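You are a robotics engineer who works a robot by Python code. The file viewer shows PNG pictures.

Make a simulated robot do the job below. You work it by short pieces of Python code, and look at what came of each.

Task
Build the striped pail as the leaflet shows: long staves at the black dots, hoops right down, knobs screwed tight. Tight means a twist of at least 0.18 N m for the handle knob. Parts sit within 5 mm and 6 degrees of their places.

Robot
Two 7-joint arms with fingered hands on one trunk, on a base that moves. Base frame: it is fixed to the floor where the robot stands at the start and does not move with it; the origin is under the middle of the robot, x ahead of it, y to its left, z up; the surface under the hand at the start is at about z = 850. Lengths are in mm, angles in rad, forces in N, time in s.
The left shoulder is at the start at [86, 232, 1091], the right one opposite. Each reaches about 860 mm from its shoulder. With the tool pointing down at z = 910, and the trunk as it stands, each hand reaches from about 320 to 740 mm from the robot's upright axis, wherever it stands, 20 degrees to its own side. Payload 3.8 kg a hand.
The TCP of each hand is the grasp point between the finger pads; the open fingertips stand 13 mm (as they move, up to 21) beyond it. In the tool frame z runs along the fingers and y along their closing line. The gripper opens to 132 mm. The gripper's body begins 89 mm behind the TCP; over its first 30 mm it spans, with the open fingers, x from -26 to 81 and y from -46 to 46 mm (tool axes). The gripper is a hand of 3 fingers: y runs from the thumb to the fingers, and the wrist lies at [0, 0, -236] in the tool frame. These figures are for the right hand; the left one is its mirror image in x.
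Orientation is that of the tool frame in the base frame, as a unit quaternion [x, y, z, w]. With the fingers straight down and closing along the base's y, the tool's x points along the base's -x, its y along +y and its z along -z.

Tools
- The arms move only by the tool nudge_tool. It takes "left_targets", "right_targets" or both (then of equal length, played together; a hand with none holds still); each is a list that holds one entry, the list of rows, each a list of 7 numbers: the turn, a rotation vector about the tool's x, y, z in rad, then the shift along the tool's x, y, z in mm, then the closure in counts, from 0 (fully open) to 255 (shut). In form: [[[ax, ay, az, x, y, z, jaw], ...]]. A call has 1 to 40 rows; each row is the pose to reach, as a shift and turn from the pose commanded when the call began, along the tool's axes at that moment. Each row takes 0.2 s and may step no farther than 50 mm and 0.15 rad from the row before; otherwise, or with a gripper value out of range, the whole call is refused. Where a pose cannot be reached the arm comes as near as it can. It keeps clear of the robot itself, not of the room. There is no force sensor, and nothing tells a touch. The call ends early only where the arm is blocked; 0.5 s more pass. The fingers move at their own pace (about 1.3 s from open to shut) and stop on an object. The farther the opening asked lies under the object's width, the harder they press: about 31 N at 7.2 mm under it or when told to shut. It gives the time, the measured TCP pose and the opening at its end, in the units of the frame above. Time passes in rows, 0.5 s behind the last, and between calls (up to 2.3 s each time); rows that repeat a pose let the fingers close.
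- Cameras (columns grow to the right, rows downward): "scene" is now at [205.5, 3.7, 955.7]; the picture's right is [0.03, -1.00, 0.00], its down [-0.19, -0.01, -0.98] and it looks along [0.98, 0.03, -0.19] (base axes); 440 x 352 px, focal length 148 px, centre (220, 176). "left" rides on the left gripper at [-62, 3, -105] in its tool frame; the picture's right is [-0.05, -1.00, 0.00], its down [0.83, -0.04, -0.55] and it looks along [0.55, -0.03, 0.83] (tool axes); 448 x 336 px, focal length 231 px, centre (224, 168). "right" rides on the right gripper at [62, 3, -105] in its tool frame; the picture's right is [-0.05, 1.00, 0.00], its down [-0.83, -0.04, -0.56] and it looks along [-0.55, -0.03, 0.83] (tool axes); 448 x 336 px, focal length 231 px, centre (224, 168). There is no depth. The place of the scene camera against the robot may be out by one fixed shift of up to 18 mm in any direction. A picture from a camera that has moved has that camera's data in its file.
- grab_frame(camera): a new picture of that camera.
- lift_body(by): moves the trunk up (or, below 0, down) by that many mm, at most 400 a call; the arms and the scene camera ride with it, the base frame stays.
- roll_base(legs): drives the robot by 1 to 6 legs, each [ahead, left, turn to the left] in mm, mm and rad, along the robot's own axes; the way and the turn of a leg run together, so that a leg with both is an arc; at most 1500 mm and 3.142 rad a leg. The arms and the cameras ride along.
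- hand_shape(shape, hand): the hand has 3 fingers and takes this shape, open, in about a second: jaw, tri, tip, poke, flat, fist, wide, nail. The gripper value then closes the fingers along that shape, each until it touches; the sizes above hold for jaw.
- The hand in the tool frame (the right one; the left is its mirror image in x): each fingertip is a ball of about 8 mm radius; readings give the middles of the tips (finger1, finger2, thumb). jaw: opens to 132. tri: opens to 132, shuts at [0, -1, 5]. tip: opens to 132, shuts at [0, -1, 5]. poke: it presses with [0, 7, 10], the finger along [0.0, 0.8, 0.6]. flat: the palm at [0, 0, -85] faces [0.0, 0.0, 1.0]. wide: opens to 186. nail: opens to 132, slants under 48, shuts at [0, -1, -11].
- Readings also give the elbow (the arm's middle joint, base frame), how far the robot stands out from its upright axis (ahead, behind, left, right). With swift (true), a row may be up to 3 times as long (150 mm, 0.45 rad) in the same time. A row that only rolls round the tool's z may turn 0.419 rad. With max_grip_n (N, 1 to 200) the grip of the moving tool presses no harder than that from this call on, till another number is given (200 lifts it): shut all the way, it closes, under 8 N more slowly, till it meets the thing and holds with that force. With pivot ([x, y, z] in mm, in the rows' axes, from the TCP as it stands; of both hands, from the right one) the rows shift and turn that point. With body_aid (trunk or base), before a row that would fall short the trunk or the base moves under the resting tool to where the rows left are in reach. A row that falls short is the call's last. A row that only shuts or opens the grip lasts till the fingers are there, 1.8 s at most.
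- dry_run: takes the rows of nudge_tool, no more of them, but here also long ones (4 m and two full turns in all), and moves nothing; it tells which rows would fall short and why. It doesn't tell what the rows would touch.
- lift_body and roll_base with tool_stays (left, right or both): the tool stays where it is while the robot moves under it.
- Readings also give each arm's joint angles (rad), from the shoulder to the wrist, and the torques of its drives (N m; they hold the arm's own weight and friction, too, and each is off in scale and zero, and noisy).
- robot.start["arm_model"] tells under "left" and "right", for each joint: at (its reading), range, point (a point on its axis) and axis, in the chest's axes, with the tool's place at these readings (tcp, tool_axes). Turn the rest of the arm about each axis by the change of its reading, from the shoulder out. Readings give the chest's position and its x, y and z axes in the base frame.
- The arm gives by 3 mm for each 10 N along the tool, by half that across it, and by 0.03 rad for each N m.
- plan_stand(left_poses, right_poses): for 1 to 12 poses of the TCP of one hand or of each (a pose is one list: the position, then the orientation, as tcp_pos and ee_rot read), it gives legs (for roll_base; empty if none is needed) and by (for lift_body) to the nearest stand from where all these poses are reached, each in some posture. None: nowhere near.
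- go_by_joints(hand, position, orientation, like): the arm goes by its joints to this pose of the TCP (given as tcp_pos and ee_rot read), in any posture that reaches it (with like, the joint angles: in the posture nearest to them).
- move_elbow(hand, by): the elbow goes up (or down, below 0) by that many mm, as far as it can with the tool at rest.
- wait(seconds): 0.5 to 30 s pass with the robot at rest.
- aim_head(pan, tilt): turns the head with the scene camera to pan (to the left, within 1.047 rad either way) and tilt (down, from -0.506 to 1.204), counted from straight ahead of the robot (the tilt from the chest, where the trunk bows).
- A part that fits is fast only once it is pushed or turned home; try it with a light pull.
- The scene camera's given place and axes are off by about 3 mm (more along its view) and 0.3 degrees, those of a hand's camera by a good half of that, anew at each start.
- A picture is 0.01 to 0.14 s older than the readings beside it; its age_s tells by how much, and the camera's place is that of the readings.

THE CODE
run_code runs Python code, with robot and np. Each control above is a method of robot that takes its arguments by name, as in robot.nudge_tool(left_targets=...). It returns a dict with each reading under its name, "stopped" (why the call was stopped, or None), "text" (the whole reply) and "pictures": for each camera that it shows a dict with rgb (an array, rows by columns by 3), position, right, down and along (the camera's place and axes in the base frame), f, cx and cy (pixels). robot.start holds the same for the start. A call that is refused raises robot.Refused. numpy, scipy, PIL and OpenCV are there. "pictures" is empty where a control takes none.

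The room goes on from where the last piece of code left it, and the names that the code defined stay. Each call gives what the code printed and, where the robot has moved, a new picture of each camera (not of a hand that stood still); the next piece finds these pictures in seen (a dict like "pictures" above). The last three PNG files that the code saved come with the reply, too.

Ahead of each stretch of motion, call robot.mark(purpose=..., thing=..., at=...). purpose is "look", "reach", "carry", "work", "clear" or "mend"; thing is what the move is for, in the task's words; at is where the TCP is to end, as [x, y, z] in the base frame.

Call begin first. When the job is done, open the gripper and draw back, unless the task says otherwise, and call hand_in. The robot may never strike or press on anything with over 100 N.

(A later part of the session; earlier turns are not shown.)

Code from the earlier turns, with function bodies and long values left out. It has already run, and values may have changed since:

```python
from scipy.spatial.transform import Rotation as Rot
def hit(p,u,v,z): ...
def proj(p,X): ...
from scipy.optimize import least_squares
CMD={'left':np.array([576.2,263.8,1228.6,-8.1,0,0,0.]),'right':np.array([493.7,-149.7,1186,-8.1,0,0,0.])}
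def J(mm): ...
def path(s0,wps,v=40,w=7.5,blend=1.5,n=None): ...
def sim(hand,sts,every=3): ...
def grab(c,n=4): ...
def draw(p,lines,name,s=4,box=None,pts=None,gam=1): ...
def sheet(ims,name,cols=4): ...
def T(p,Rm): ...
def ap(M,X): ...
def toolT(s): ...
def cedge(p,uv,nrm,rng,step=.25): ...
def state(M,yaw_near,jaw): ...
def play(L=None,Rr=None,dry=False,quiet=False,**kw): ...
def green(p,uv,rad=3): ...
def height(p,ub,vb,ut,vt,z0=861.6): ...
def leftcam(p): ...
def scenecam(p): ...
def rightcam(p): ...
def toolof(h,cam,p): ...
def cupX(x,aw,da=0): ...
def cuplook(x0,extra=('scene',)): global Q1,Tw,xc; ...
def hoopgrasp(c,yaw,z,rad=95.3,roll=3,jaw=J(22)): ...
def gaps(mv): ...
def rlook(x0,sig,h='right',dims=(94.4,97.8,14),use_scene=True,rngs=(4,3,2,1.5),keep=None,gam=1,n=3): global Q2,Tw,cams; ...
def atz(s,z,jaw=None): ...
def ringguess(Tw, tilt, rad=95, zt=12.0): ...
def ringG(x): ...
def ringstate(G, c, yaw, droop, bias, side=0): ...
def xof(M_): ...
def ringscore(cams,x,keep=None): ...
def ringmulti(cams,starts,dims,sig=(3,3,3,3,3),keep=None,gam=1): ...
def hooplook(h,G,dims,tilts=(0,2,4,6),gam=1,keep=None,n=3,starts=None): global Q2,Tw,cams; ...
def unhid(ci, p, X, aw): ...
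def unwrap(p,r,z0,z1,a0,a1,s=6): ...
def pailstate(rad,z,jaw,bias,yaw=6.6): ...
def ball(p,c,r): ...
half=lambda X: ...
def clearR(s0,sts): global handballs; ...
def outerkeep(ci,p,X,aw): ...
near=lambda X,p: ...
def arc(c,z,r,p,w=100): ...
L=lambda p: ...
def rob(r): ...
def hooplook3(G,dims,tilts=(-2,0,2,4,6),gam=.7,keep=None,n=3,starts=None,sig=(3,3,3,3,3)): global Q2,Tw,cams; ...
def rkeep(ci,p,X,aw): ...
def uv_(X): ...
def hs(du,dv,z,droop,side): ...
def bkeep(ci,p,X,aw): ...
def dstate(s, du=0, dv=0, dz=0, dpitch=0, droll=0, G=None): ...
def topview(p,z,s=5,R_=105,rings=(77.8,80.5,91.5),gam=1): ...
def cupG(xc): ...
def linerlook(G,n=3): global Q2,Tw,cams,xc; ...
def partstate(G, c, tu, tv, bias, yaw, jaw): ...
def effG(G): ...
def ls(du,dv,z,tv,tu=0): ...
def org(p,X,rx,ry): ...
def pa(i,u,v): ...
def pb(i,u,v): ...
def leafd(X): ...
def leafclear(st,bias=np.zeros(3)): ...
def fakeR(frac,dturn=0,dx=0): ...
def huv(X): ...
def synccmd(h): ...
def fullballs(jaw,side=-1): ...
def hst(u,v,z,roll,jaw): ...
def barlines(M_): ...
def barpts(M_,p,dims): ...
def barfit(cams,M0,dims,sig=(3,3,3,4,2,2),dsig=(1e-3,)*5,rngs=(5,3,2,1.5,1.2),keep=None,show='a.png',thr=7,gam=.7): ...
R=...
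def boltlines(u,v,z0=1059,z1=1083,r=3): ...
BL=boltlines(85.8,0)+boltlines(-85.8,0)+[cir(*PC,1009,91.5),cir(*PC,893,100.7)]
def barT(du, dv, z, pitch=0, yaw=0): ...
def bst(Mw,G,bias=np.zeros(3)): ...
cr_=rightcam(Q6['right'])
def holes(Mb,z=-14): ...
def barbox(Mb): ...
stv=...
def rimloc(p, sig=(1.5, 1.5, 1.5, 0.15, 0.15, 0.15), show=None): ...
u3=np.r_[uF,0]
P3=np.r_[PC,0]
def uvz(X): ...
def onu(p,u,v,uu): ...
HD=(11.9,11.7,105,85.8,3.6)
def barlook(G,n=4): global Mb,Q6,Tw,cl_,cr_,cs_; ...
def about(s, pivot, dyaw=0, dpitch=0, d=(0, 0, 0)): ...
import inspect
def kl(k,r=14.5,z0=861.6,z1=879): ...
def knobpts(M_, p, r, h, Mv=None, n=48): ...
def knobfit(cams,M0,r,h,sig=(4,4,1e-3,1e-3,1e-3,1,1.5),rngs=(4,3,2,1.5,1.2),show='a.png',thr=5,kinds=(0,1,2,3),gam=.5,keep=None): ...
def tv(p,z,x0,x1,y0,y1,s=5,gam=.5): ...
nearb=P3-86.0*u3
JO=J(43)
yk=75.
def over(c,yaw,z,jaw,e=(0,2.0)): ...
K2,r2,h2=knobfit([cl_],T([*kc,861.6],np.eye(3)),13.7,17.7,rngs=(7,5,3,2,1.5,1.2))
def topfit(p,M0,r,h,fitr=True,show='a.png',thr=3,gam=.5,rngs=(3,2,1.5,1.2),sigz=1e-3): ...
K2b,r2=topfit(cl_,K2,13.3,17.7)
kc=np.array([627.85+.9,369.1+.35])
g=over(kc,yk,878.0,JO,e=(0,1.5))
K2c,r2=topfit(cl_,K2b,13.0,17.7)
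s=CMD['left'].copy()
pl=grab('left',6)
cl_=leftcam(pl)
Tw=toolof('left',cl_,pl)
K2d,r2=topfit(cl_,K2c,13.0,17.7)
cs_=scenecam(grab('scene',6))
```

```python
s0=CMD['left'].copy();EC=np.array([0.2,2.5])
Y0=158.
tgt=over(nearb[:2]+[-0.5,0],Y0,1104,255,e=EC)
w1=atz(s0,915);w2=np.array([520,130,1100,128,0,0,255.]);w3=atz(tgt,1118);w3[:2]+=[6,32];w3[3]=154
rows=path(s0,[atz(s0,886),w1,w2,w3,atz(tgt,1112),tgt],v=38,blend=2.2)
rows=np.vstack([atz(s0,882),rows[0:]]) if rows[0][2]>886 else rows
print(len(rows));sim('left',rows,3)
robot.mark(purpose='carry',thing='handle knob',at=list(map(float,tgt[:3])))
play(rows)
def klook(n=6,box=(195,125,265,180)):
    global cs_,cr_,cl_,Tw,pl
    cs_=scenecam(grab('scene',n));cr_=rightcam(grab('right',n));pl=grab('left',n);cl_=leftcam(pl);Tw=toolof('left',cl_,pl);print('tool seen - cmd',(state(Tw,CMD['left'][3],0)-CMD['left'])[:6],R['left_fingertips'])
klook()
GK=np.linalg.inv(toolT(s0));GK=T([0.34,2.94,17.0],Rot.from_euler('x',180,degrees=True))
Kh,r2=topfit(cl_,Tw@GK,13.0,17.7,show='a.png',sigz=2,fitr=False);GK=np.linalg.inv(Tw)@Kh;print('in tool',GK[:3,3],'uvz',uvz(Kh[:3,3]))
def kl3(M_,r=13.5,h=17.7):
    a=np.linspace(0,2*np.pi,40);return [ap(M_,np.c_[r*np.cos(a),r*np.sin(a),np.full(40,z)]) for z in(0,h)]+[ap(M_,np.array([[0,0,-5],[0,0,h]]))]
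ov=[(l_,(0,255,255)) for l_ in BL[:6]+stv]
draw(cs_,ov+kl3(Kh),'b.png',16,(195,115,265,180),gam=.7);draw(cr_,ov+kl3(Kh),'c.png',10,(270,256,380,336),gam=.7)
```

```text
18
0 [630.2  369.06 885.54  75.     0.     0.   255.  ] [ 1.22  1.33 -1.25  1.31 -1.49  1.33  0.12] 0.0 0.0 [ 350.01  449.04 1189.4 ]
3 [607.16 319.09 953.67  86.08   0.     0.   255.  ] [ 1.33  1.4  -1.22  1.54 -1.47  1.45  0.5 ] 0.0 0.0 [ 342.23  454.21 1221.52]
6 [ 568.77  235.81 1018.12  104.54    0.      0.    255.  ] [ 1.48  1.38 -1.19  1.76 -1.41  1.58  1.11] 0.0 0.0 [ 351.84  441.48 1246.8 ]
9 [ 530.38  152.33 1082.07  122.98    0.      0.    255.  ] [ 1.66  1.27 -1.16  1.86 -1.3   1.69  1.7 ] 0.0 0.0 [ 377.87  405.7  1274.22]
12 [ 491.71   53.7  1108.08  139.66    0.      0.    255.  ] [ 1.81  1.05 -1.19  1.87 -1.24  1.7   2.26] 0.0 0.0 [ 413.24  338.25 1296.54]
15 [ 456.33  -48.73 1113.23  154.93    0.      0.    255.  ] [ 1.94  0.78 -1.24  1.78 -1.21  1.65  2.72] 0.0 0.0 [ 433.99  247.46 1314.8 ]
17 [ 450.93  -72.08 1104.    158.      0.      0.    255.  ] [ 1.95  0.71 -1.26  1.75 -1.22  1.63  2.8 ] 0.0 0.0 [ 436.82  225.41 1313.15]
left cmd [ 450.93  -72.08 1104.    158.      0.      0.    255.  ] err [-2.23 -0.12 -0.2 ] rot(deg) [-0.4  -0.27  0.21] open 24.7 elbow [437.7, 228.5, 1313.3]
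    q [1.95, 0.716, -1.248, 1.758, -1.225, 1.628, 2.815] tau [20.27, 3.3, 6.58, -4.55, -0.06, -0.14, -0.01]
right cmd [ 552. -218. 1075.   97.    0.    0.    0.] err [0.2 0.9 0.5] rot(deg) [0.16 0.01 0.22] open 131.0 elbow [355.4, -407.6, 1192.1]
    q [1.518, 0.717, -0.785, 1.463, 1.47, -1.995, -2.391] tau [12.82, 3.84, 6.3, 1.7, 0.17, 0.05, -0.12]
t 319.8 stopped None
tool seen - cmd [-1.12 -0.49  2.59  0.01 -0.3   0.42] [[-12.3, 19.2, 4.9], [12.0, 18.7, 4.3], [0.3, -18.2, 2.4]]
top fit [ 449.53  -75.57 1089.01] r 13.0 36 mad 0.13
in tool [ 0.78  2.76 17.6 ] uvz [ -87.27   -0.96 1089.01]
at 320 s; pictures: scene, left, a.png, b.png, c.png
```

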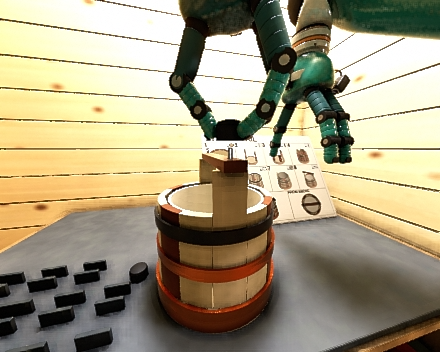

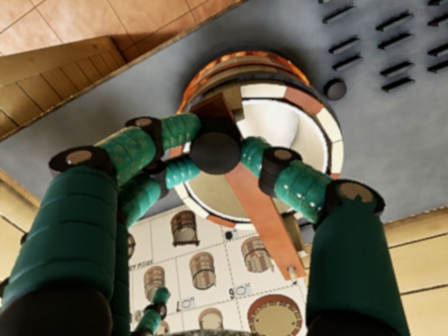

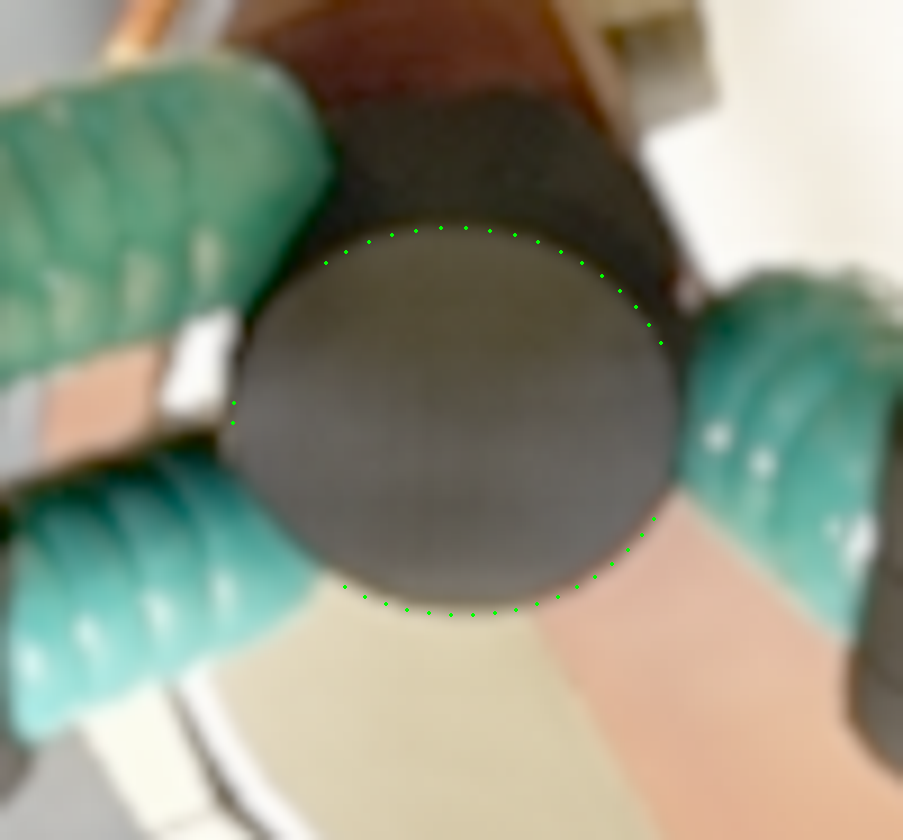

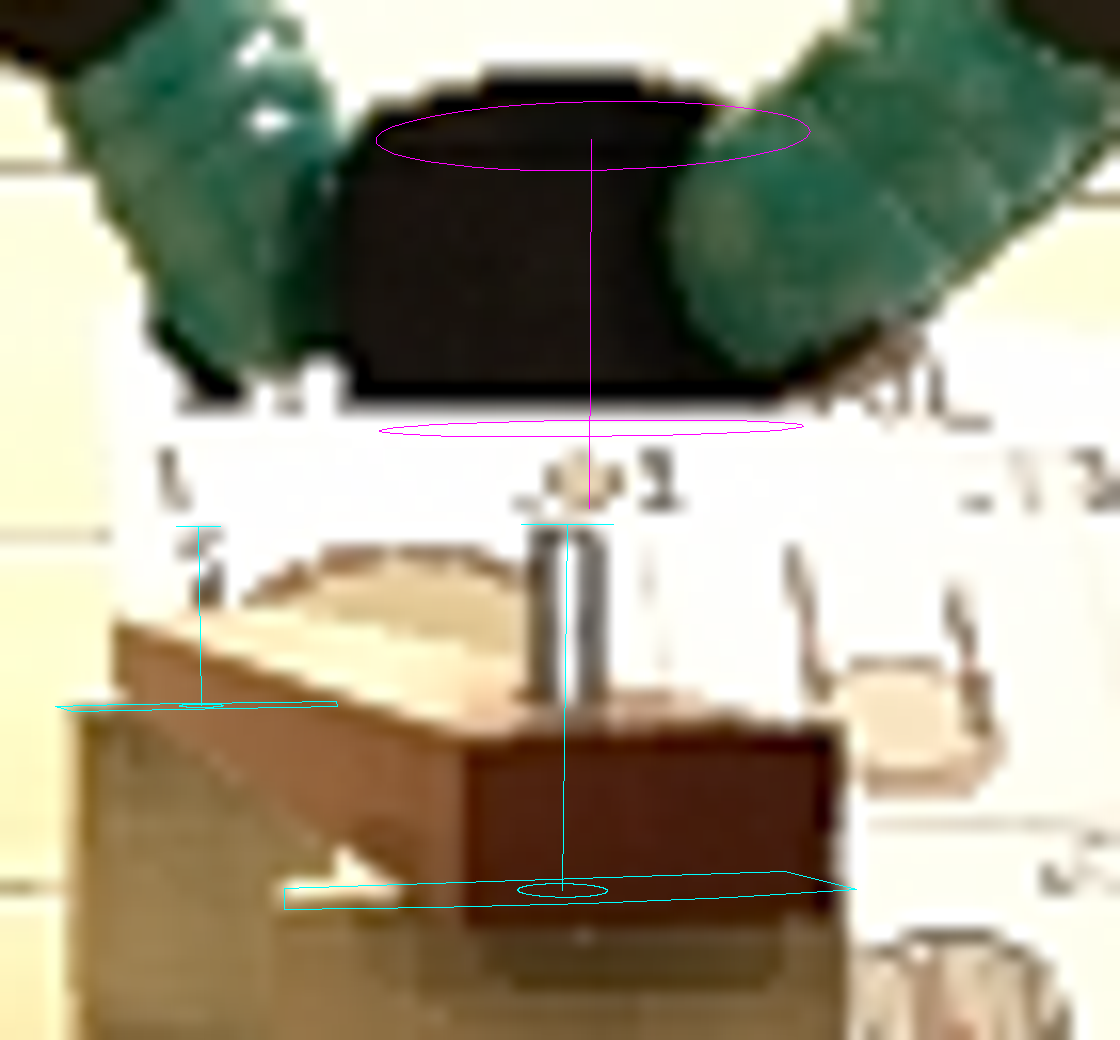

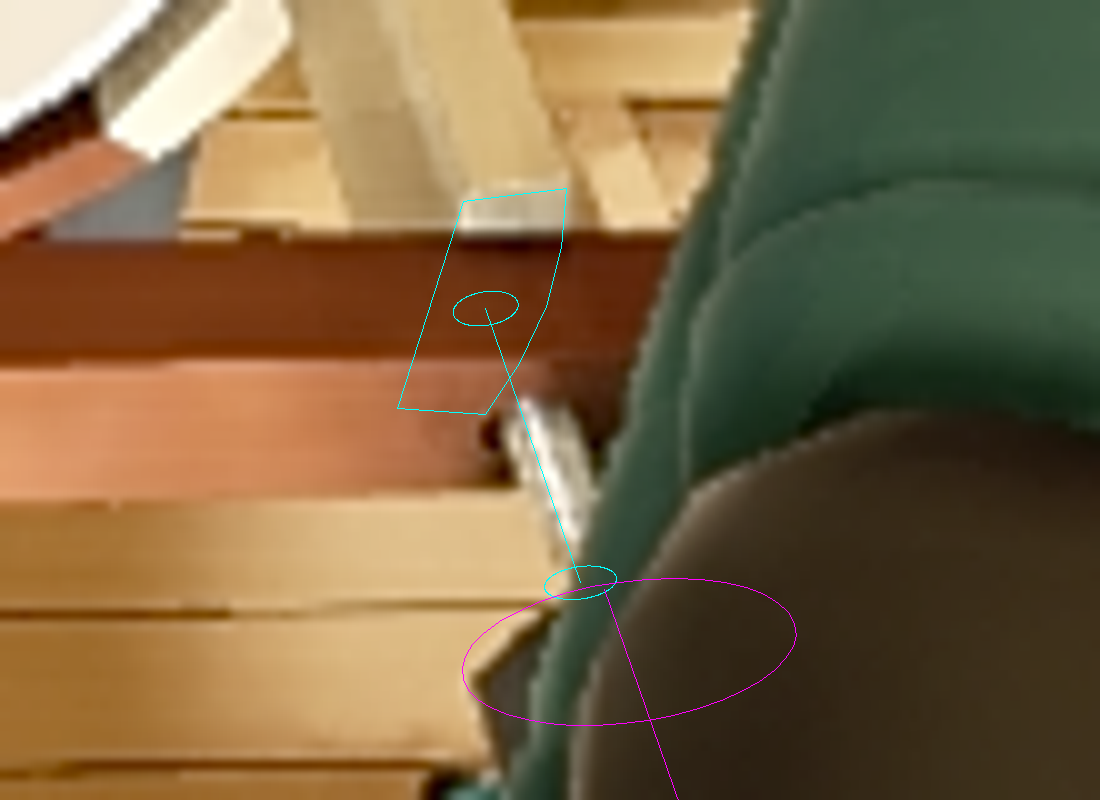

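```python
Mb0=T(P3*[1,1,0]+[0,0,1070.8]-0.3*u3,Rot.from_euler('z',6.57,degrees=True))
def offs(zk,show=True):
    global Mbb
    kuv=proj(cl_,ap(Tw@GK,np.array([[0,0,9.]])))[0]
    Mbb,dm=barfit([cl_],Mb0,HD,show=None,rngs=(4,3,2,1.5,1.2),sig=(2,2,1,.1,.1,1),keep=lambda ci,p,X,P_:(np.linalg.norm(proj(p,X)-kuv,axis=1)>36))
    M_=Tw@GK;M_[:3,:3]=np.eye(3);c=hit(cl_,proj(cl_,ap(Tw@GK,np.array([[0,0,17.7]])))[0],Mbb[2,3]+zk) 
    print('knob top in bar frame',ap(np.linalg.inv(Mbb),np.array(c).reshape(1,3)),'(holes at +-85.8)')
    if show: draw(cl_,barlines(Mbb)+barlines(Mbb@T([0,0,-11.7],np.eye(3))),'a.png',6,(160,70,330,300),gam=.7)
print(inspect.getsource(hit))
offs(12.2+8.5+18.0)
draw(cs_,[],'b.png',16,(195,115,265,180),gam=.4)
```

```text
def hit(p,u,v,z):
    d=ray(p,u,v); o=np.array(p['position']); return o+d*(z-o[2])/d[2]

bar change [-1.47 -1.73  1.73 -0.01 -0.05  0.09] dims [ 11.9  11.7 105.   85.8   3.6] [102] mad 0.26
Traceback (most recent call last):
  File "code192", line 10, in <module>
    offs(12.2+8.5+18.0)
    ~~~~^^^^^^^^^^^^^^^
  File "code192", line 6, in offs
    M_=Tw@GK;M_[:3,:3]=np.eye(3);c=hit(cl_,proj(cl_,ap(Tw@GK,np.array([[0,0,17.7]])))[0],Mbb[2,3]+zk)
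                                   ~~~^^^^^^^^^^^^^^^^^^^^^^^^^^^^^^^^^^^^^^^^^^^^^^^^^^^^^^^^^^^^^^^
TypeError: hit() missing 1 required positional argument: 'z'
at 320 s; pictures: none, as the robot has not moved
```

```python
def offs(zk,show=True):
    global Mbb
    kuv=proj(cl_,ap(Tw@GK,np.array([[0,0,9.]])))[0]
    Mbb,dm=barfit([cl_],Mb0,HD,show=None,rngs=(4,3,2,1.5,1.2),sig=(2,2,1,.1,.1,1),keep=lambda ci,p,X,P_:(np.linalg.norm(proj(p,X)-kuv,axis=1)>36))
    c=hit(cl_,*proj(cl_,ap(Tw@GK,np.array([[0,0,17.7]])))[0],Mbb[2,3]+zk) 
    print('knob top in bar frame',ap(np.linalg.inv(Mbb),np.array(c).reshape(1,3)),'(holes at +-85.8)')
    if show: draw(cl_,barlines(Mbb)+barlines(Mbb@T([0,0,-11.7],np.eye(3))),'a.png',6,(160,70,330,300),gam=.7)
offs(12.2+8.5+18.0)
draw(cs_,[],'b.png',16,(195,115,265,180),gam=.4)
```

```text
bar change [-1.47 -1.73  1.73 -0.01 -0.05  0.09] dims [ 11.9  11.7 105.   85.8   3.6] [102] mad 0.26
knob top in bar frame [[-87.82   2.42  38.78]] (holes at +-85.8)
at 320 s; pictures: a.png, b.png
```

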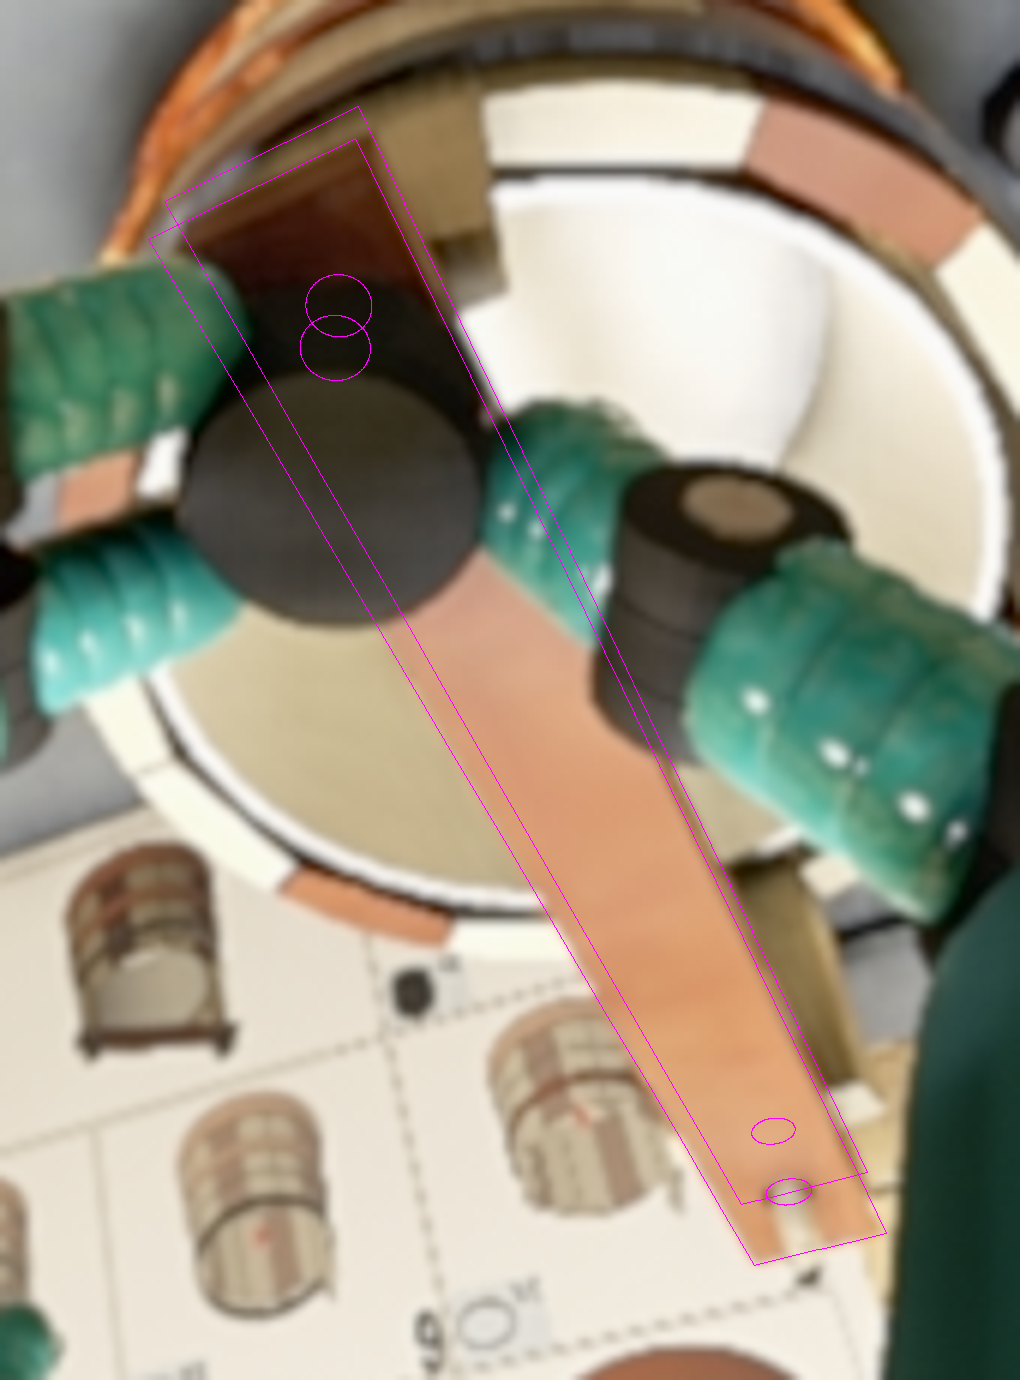

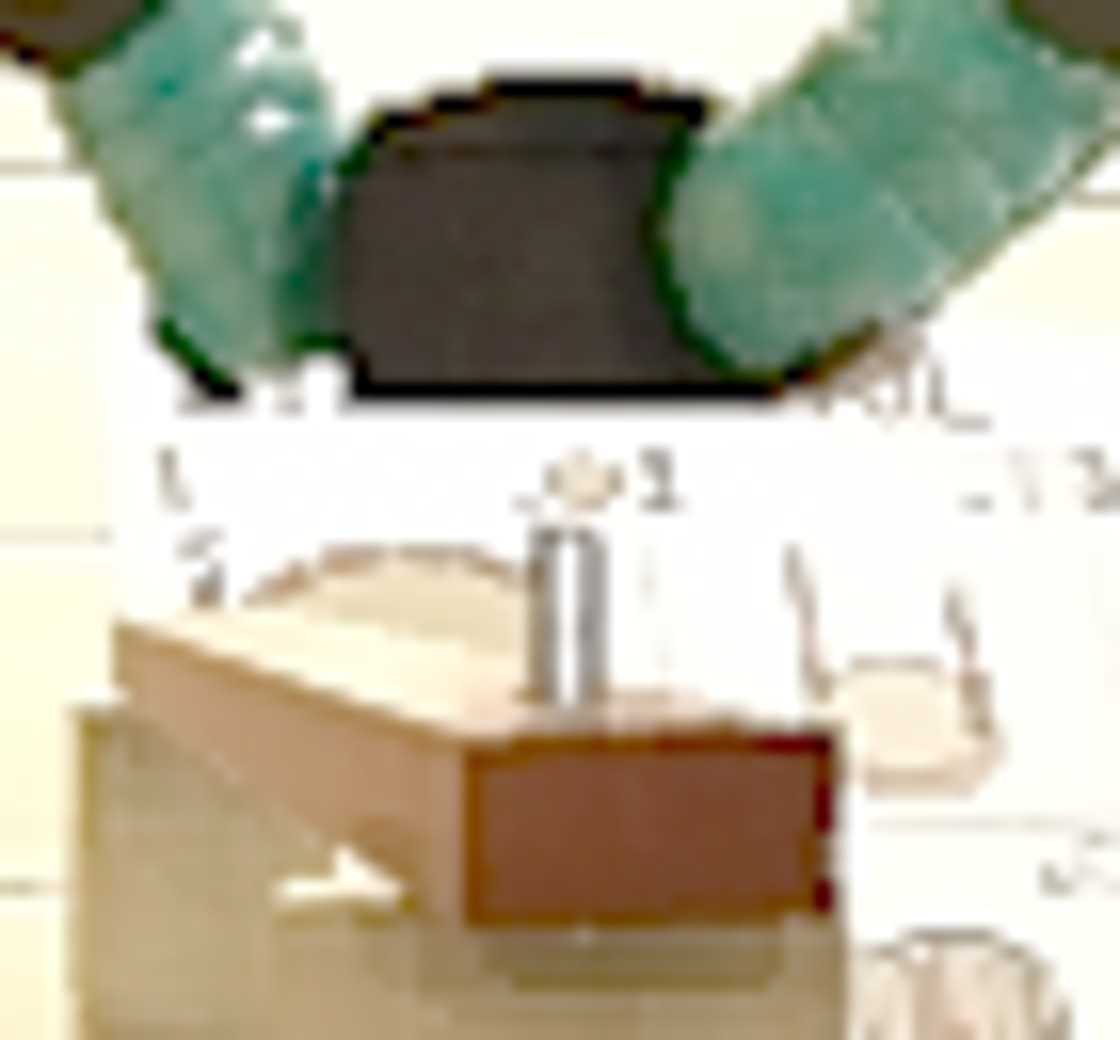

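```python
def offs(zk,show=True,sz=.2):
    global Mbb
    kuv=proj(cl_,ap(Tw@GK,np.array([[0,0,9.]])))[0]
    Mbb,dm=barfit([cl_],Mb0,HD,show=None,rngs=(2,1.5,1.2),sig=(2,2,sz,.1,.1,1),keep=lambda ci,p,X,P_:(np.linalg.norm(proj(p,X)-kuv,axis=1)>30)&(P_[:,2]==0))
    c=hit(cl_,*proj(cl_,ap(Tw@GK,np.array([[0,0,17.7]])))[0],Mbb[2,3]+zk) 
    print('knob top in bar frame',ap(np.linalg.inv(Mbb),np.array(c).reshape(1,3)),'(holes at +-85.8)')
    L_=barlines(Mbb)+barlines(Mbb@T([0,0,-11.7],np.eye(3)))
    if show: sheet([draw(cl_,l_,None,8,bx,gam=.6) for bx in((180,80,255,140),(250,235,325,295)) for l_ in(L_,[])],'a.png',2)
offs(12.2+8.5+18.0)
```

```text
bar change [-0.96 -2.04  0.1  -0.   -0.05  0.02] dims [ 11.9  11.7 105.   85.8   3.6] [72] mad 0.23
knob top in bar frame [[-87.49   2.13  38.77]] (holes at +-85.8)
at 320 s; pictures: a.png
```

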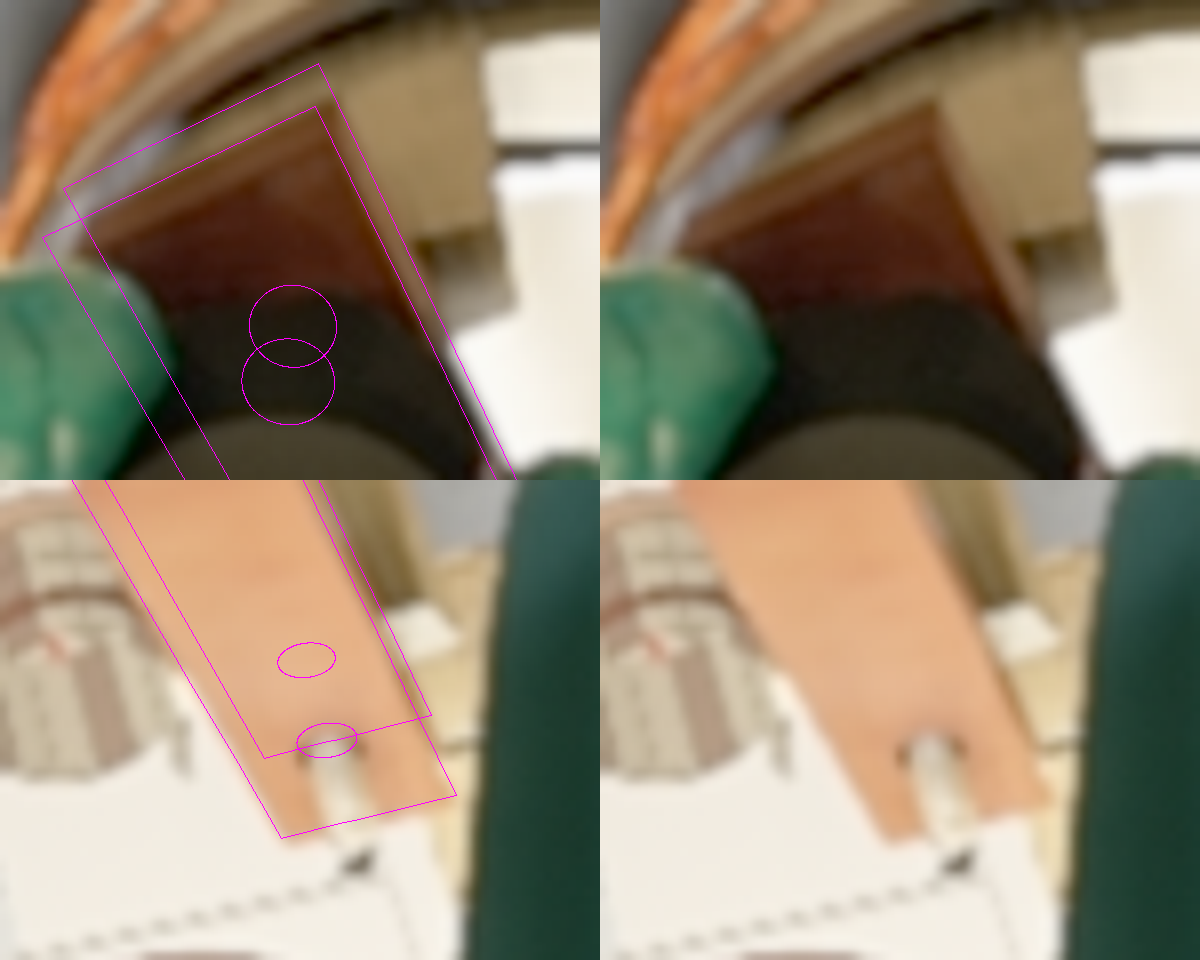

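```python
for nm,uv,z in(('near top corner left(+v)',(220.6,97.5),1070.8),('near bottom corner +v',(221.9,92),1059),('near top corner -v',(189.4,111.5),1070.8),('far hole',(291.5,268.5),1070.8),('far corner +v',(306.4,275.2),1070.8),('far corner -v',(286,281),1070.8)):
    print(nm,uvz(hit(cl_,*uv,z)))
ku=proj(cl_,ap(Tw@GK,np.array([[0,0,17.7]])))[0]
for z in(1106.7,1108,1109.5): print('knob top',uvz(hit(cl_,*ku,z)))
print('cam',uvz(cl_['position']),uvz(cr_['position']),uvz(cs_['position']))
sheet([draw(cr_,[],None,14,(305,285,355,336),gam=.6),draw(cr_,ov+kl3(Kh),None,14,(305,285,355,336),gam=.6)],'a.png',2)
draw(cl_,ov+kl3(Kh),'b.png',9,(160,70,290,190),gam=.45)
```

```text
near top corner left(+v) [-103.68    9.34 1070.8 ]
near bottom corner +v [-103.37    9.88 1059.  ]
near top corner -v [-104.18  -12.26 1070.8 ]
far hole [  86.69   -1.92 1070.8 ]
far corner +v [ 105.15    8.94 1070.8 ]
far corner -v [ 106.76  -13.92 1070.8 ]
knob top [ -87.29   -0.81 1106.7 ]
knob top [ -87.96   -0.42 1108.  ]
knob top [ -88.74    0.03 1109.5 ]
cam [-141.35   30.54 1211.17] [  -5.1  -218.32 1178.84] [-235.62   45.16 1082.77]
at 320 s; pictures: a.png, b.png
```

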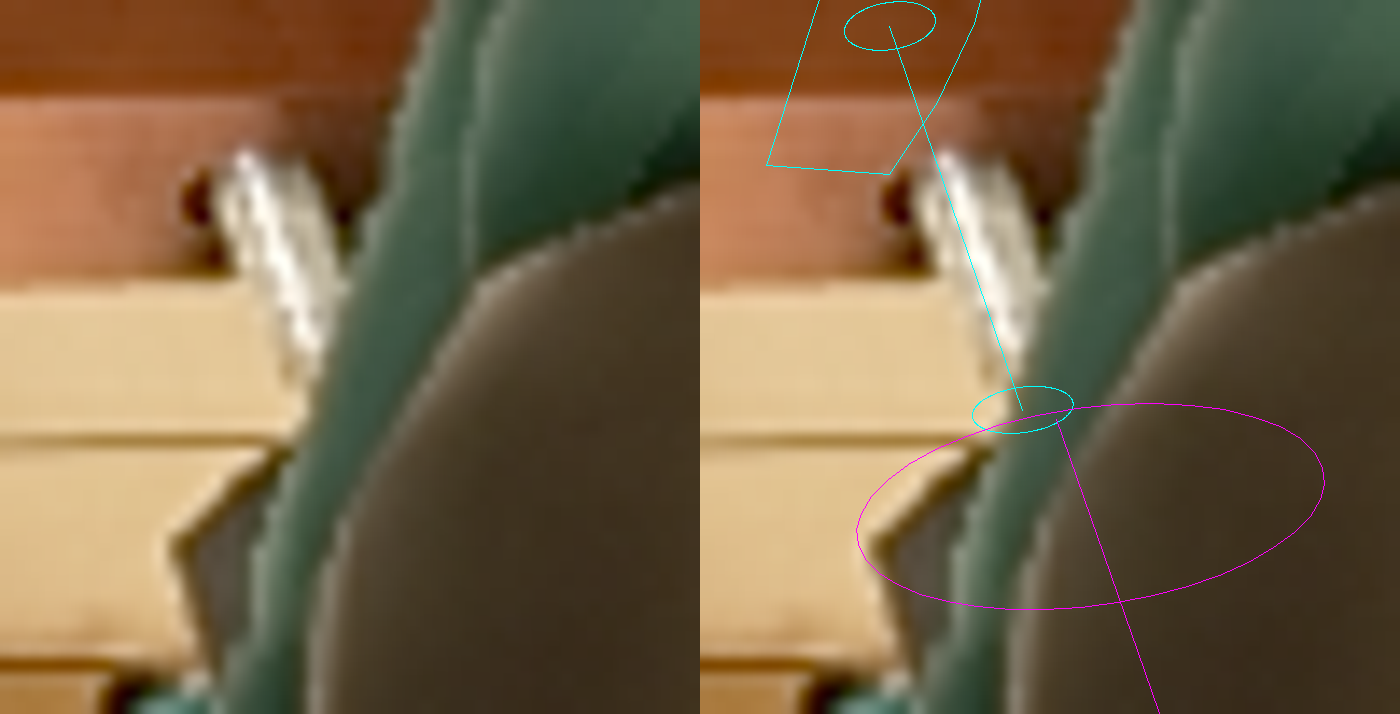

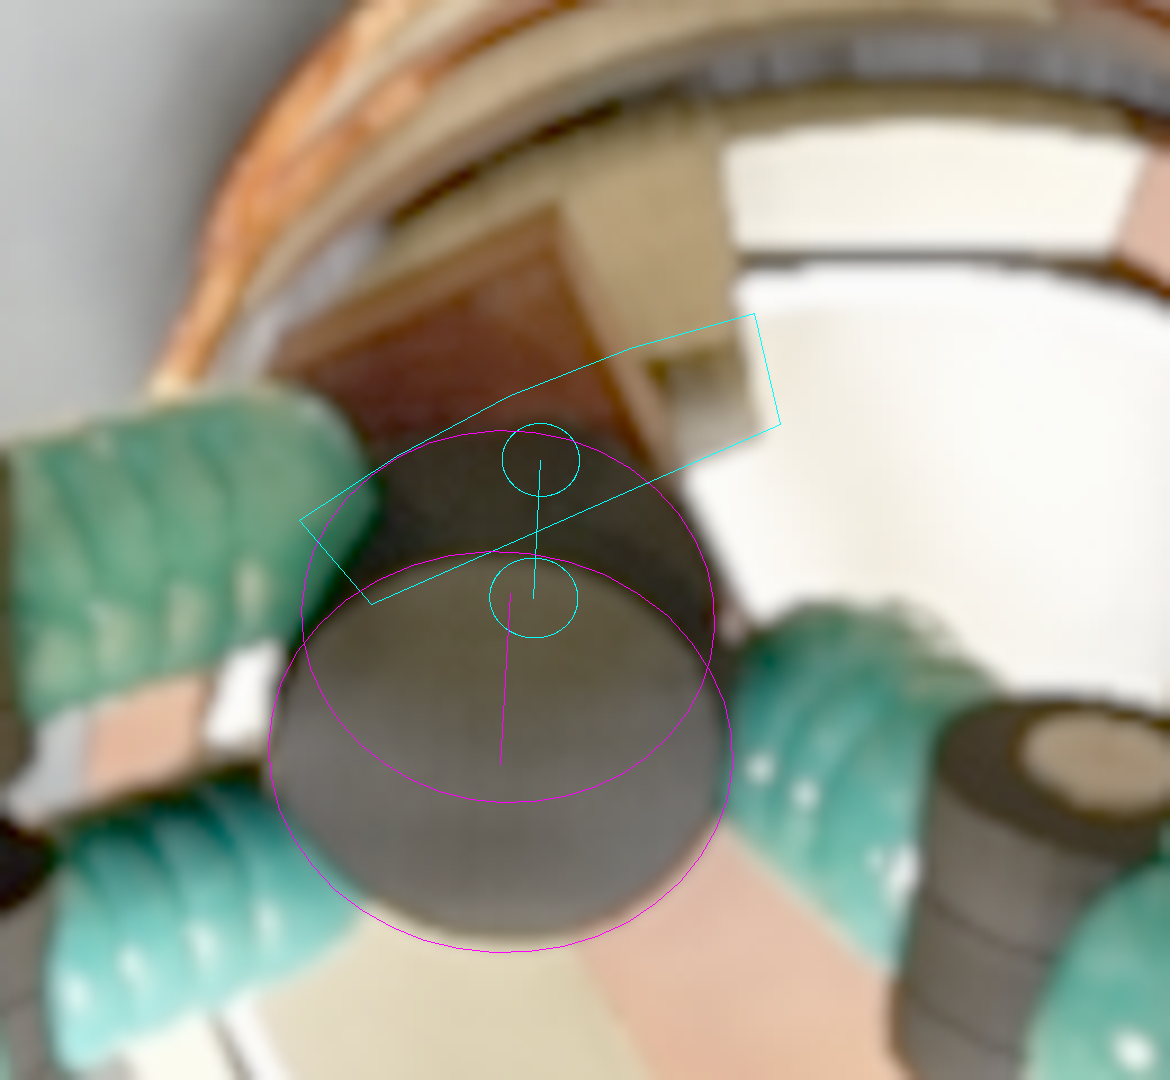

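```python
s1=dstate(CMD['left'],du=2.3,dv=-0.8,dz=-6.5)
play([dstate(CMD['left'],du=2.0,dv=-0.7,dz=-3),s1])
def kshow():
    global Kh
    klook();Kh=Tw@GK
    Kt,_=topfit(cl_,Kh,13.0,17.7,show=None,fitr=False);print('in tool',(np.linalg.inv(Tw)@Kt)[:3,3],'uvz',uvz(Kt[:3,3]));Kh=Kt
    draw(cs_,ov+kl3(Kh),'b.png',16,(195,120,265,180),gam=.6)
    sheet([draw(cr_,[],None,14,(300,280,350,336),gam=.6),draw(cr_,ov+kl3(Kh),None,14,(300,280,350,336),gam=.6)],'a.png',2)
    draw(cl_,ov+kl3(Kh)+barlines(Mb0),'c.png',8,(155,70,290,200),gam=.45)
kshow()
```

```text
left cmd [ 453.31  -72.61 1097.5   158.      0.      0.    255.  ] err [-1.41 -0.89  1.1 ] rot(deg) [-0.4  -0.27  0.21] open 24.3 elbow [437.8, 226.5, 1305.1]
    q [1.939, 0.712, -1.255, 1.756, -1.237, 1.62, 2.81] tau [20.66, 3.37, 6.72, -4.08, -0.04, -0.08, 0.01]
right cmd [ 552. -218. 1075.   97.    0.    0.    0.] err [0.2 0.6 0.3] rot(deg) [0.16 0.01 0.22] open 131.0 elbow [355.4, -407.6, 1192.1]
    q [1.518, 0.717, -0.785, 1.463, 1.47, -1.995, -2.391] tau [13.04, 4.08, 6.63, 1.61, 0.23, -0.1, -0.04]
t 320.6 stopped None
tool seen - cmd [-0.82 -0.36  0.99 -0.07 -0.21  0.47] [[-12.3, 19.2, 4.9], [12.0, 18.7, 4.3], [0.2, -16.5, 2.2]]
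top fit [ 452.17  -76.82 1080.92] r 13.0 37 mad 0.21
in tool [ 1.08  3.54 17.6 ] uvz [ -84.79   -2.5  1080.92]
at 321 s; pictures: scene, left, b.png, a.png, c.png
```

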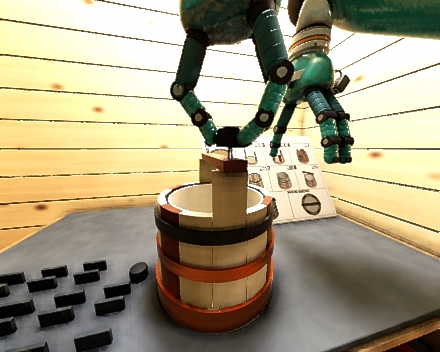

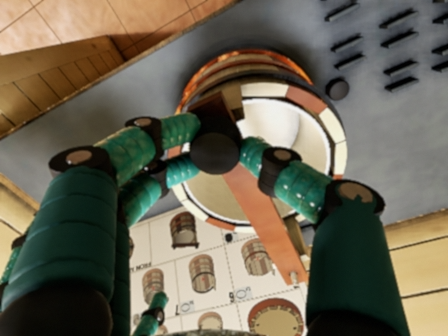

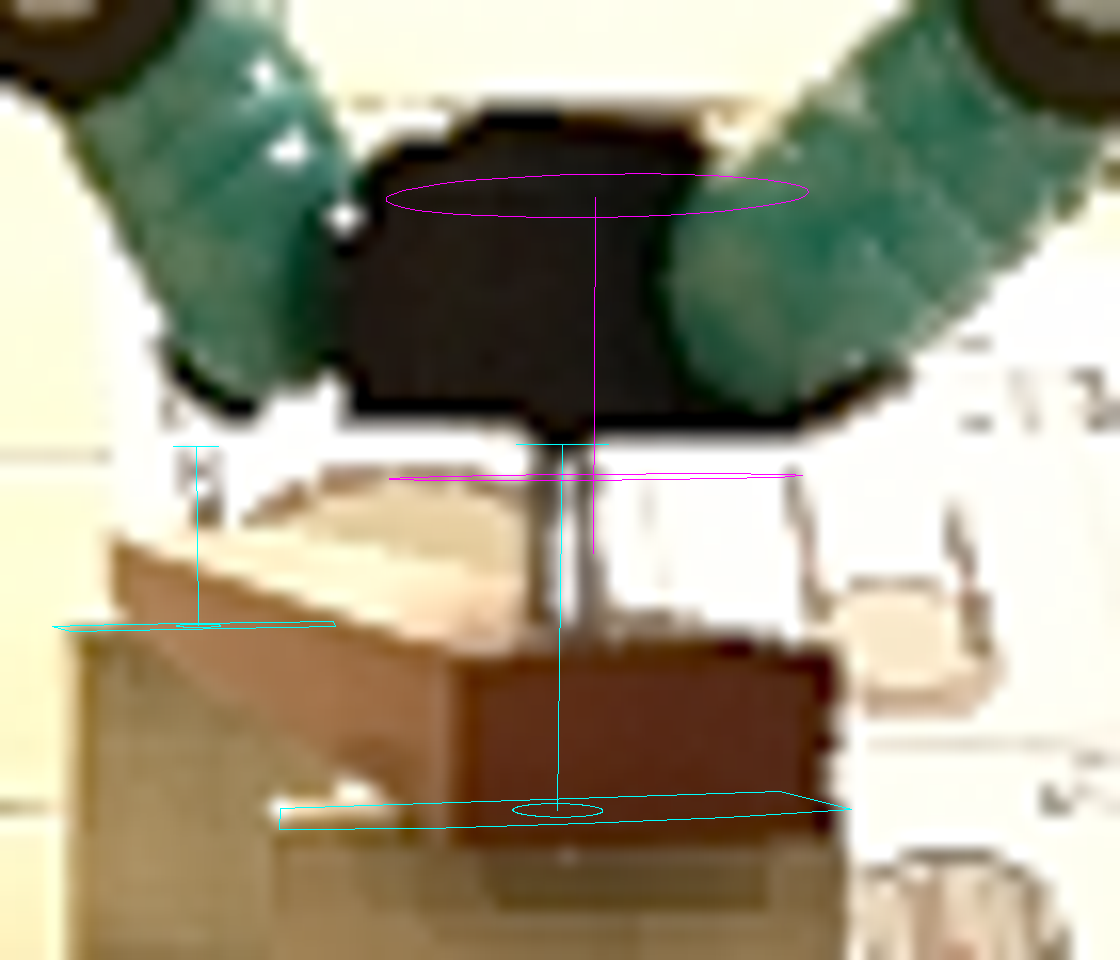

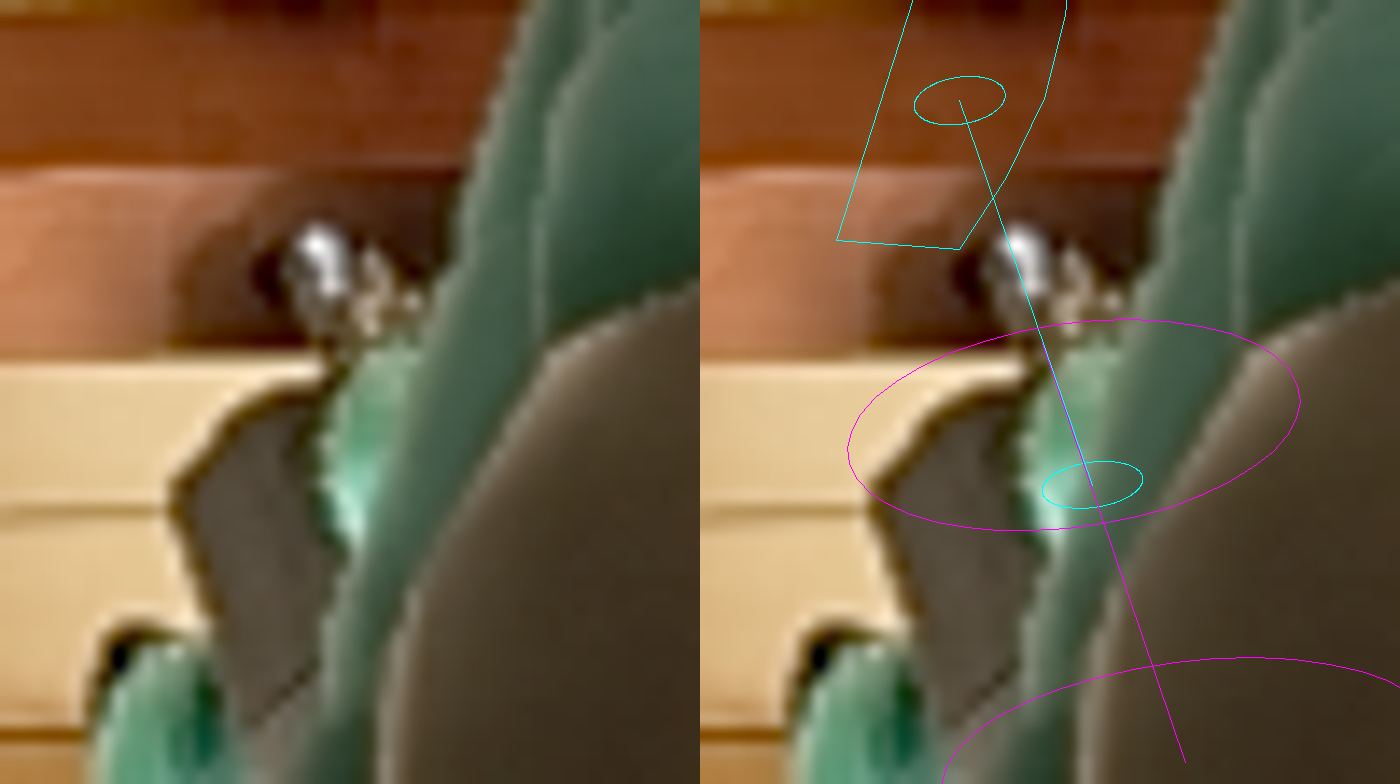

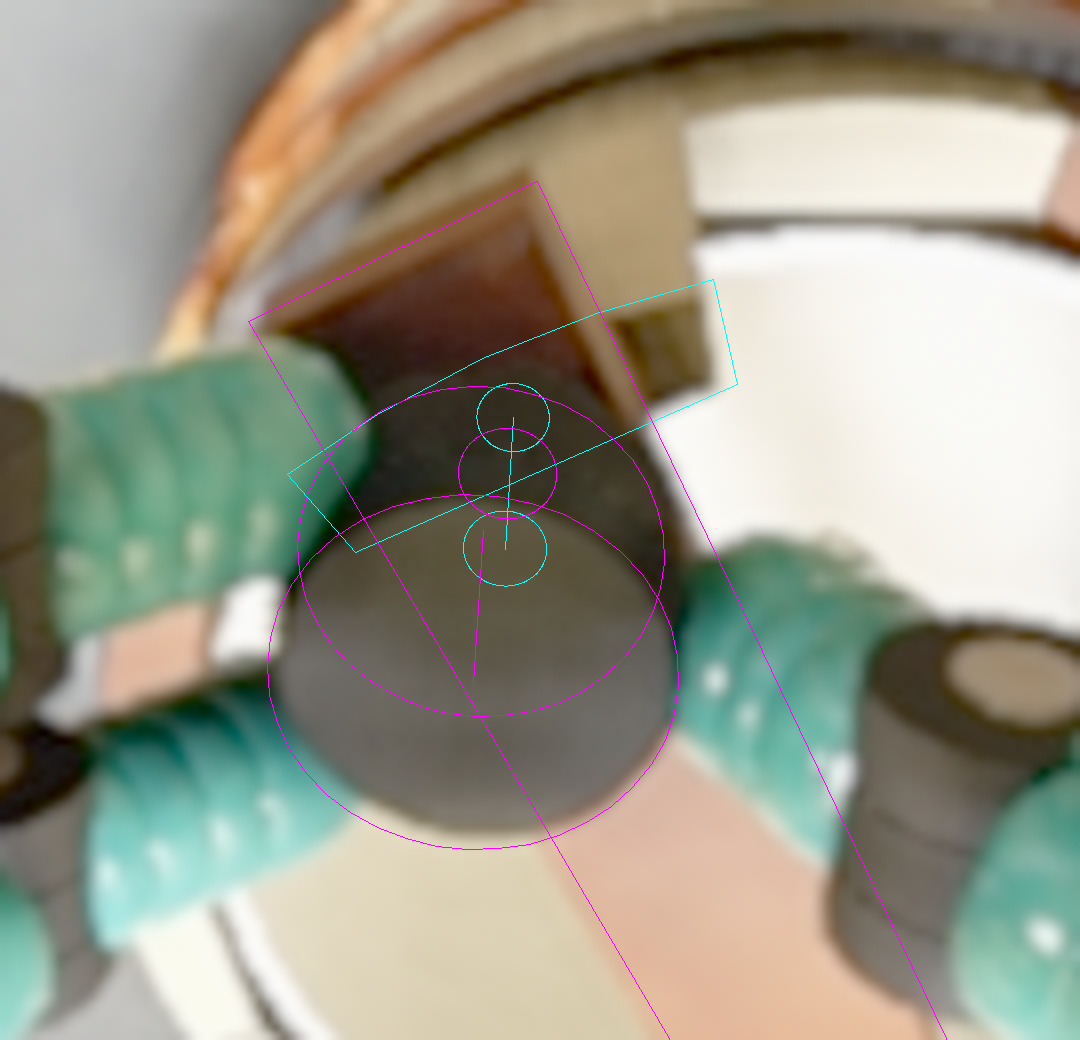

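```python
s1=dstate(CMD['left'],dz=-3.5)
robot.mark(purpose='work',thing='handle knob',at=list(map(float,s1[:3])))
play([dstate(CMD['left'],dz=-1.8),s1])
kshow()
```

```text
left cmd [ 453.31  -72.61 1094.    158.      0.      0.    255.  ] err [-1.01 -0.29 -0.3 ] rot(deg) [-0.31 -0.41  0.1 ] open 24.3 elbow [438.7, 228.4, 1307.4]
    q [1.934, 0.712, -1.258, 1.761, -1.243, 1.614, 2.812] tau [20.27, 3.51, 6.79, -3.77, -0.05, -0.11, 0.06]
right cmd [ 552. -218. 1075.   97.    0.    0.    0.] err [0.3 0.6 0.3] rot(deg) [0.16 0.01 0.22] open 131.0 elbow [355.4, -407.6, 1192.1]
    q [1.518, 0.717, -0.785, 1.463, 1.47, -1.995, -2.391] tau [13.11, 3.47, 6.68, 1.69, 0.23, -0.08, -0.12]
t 321.3 stopped None
tool seen - cmd [-1.57 -0.81  1.68 -0.05 -0.12  0.49] [[-12.3, 19.2, 4.9], [12.0, 18.7, 4.3], [0.2, -16.5, 2.2]]
top fit [ 451.41  -77.26 1078.11] r 13.0 37 mad 0.18
in tool [ 1.1   3.53 17.6 ] uvz [ -85.6    -2.86 1078.11]
at 321 s; pictures: scene, left, b.png, a.png, c.png
```

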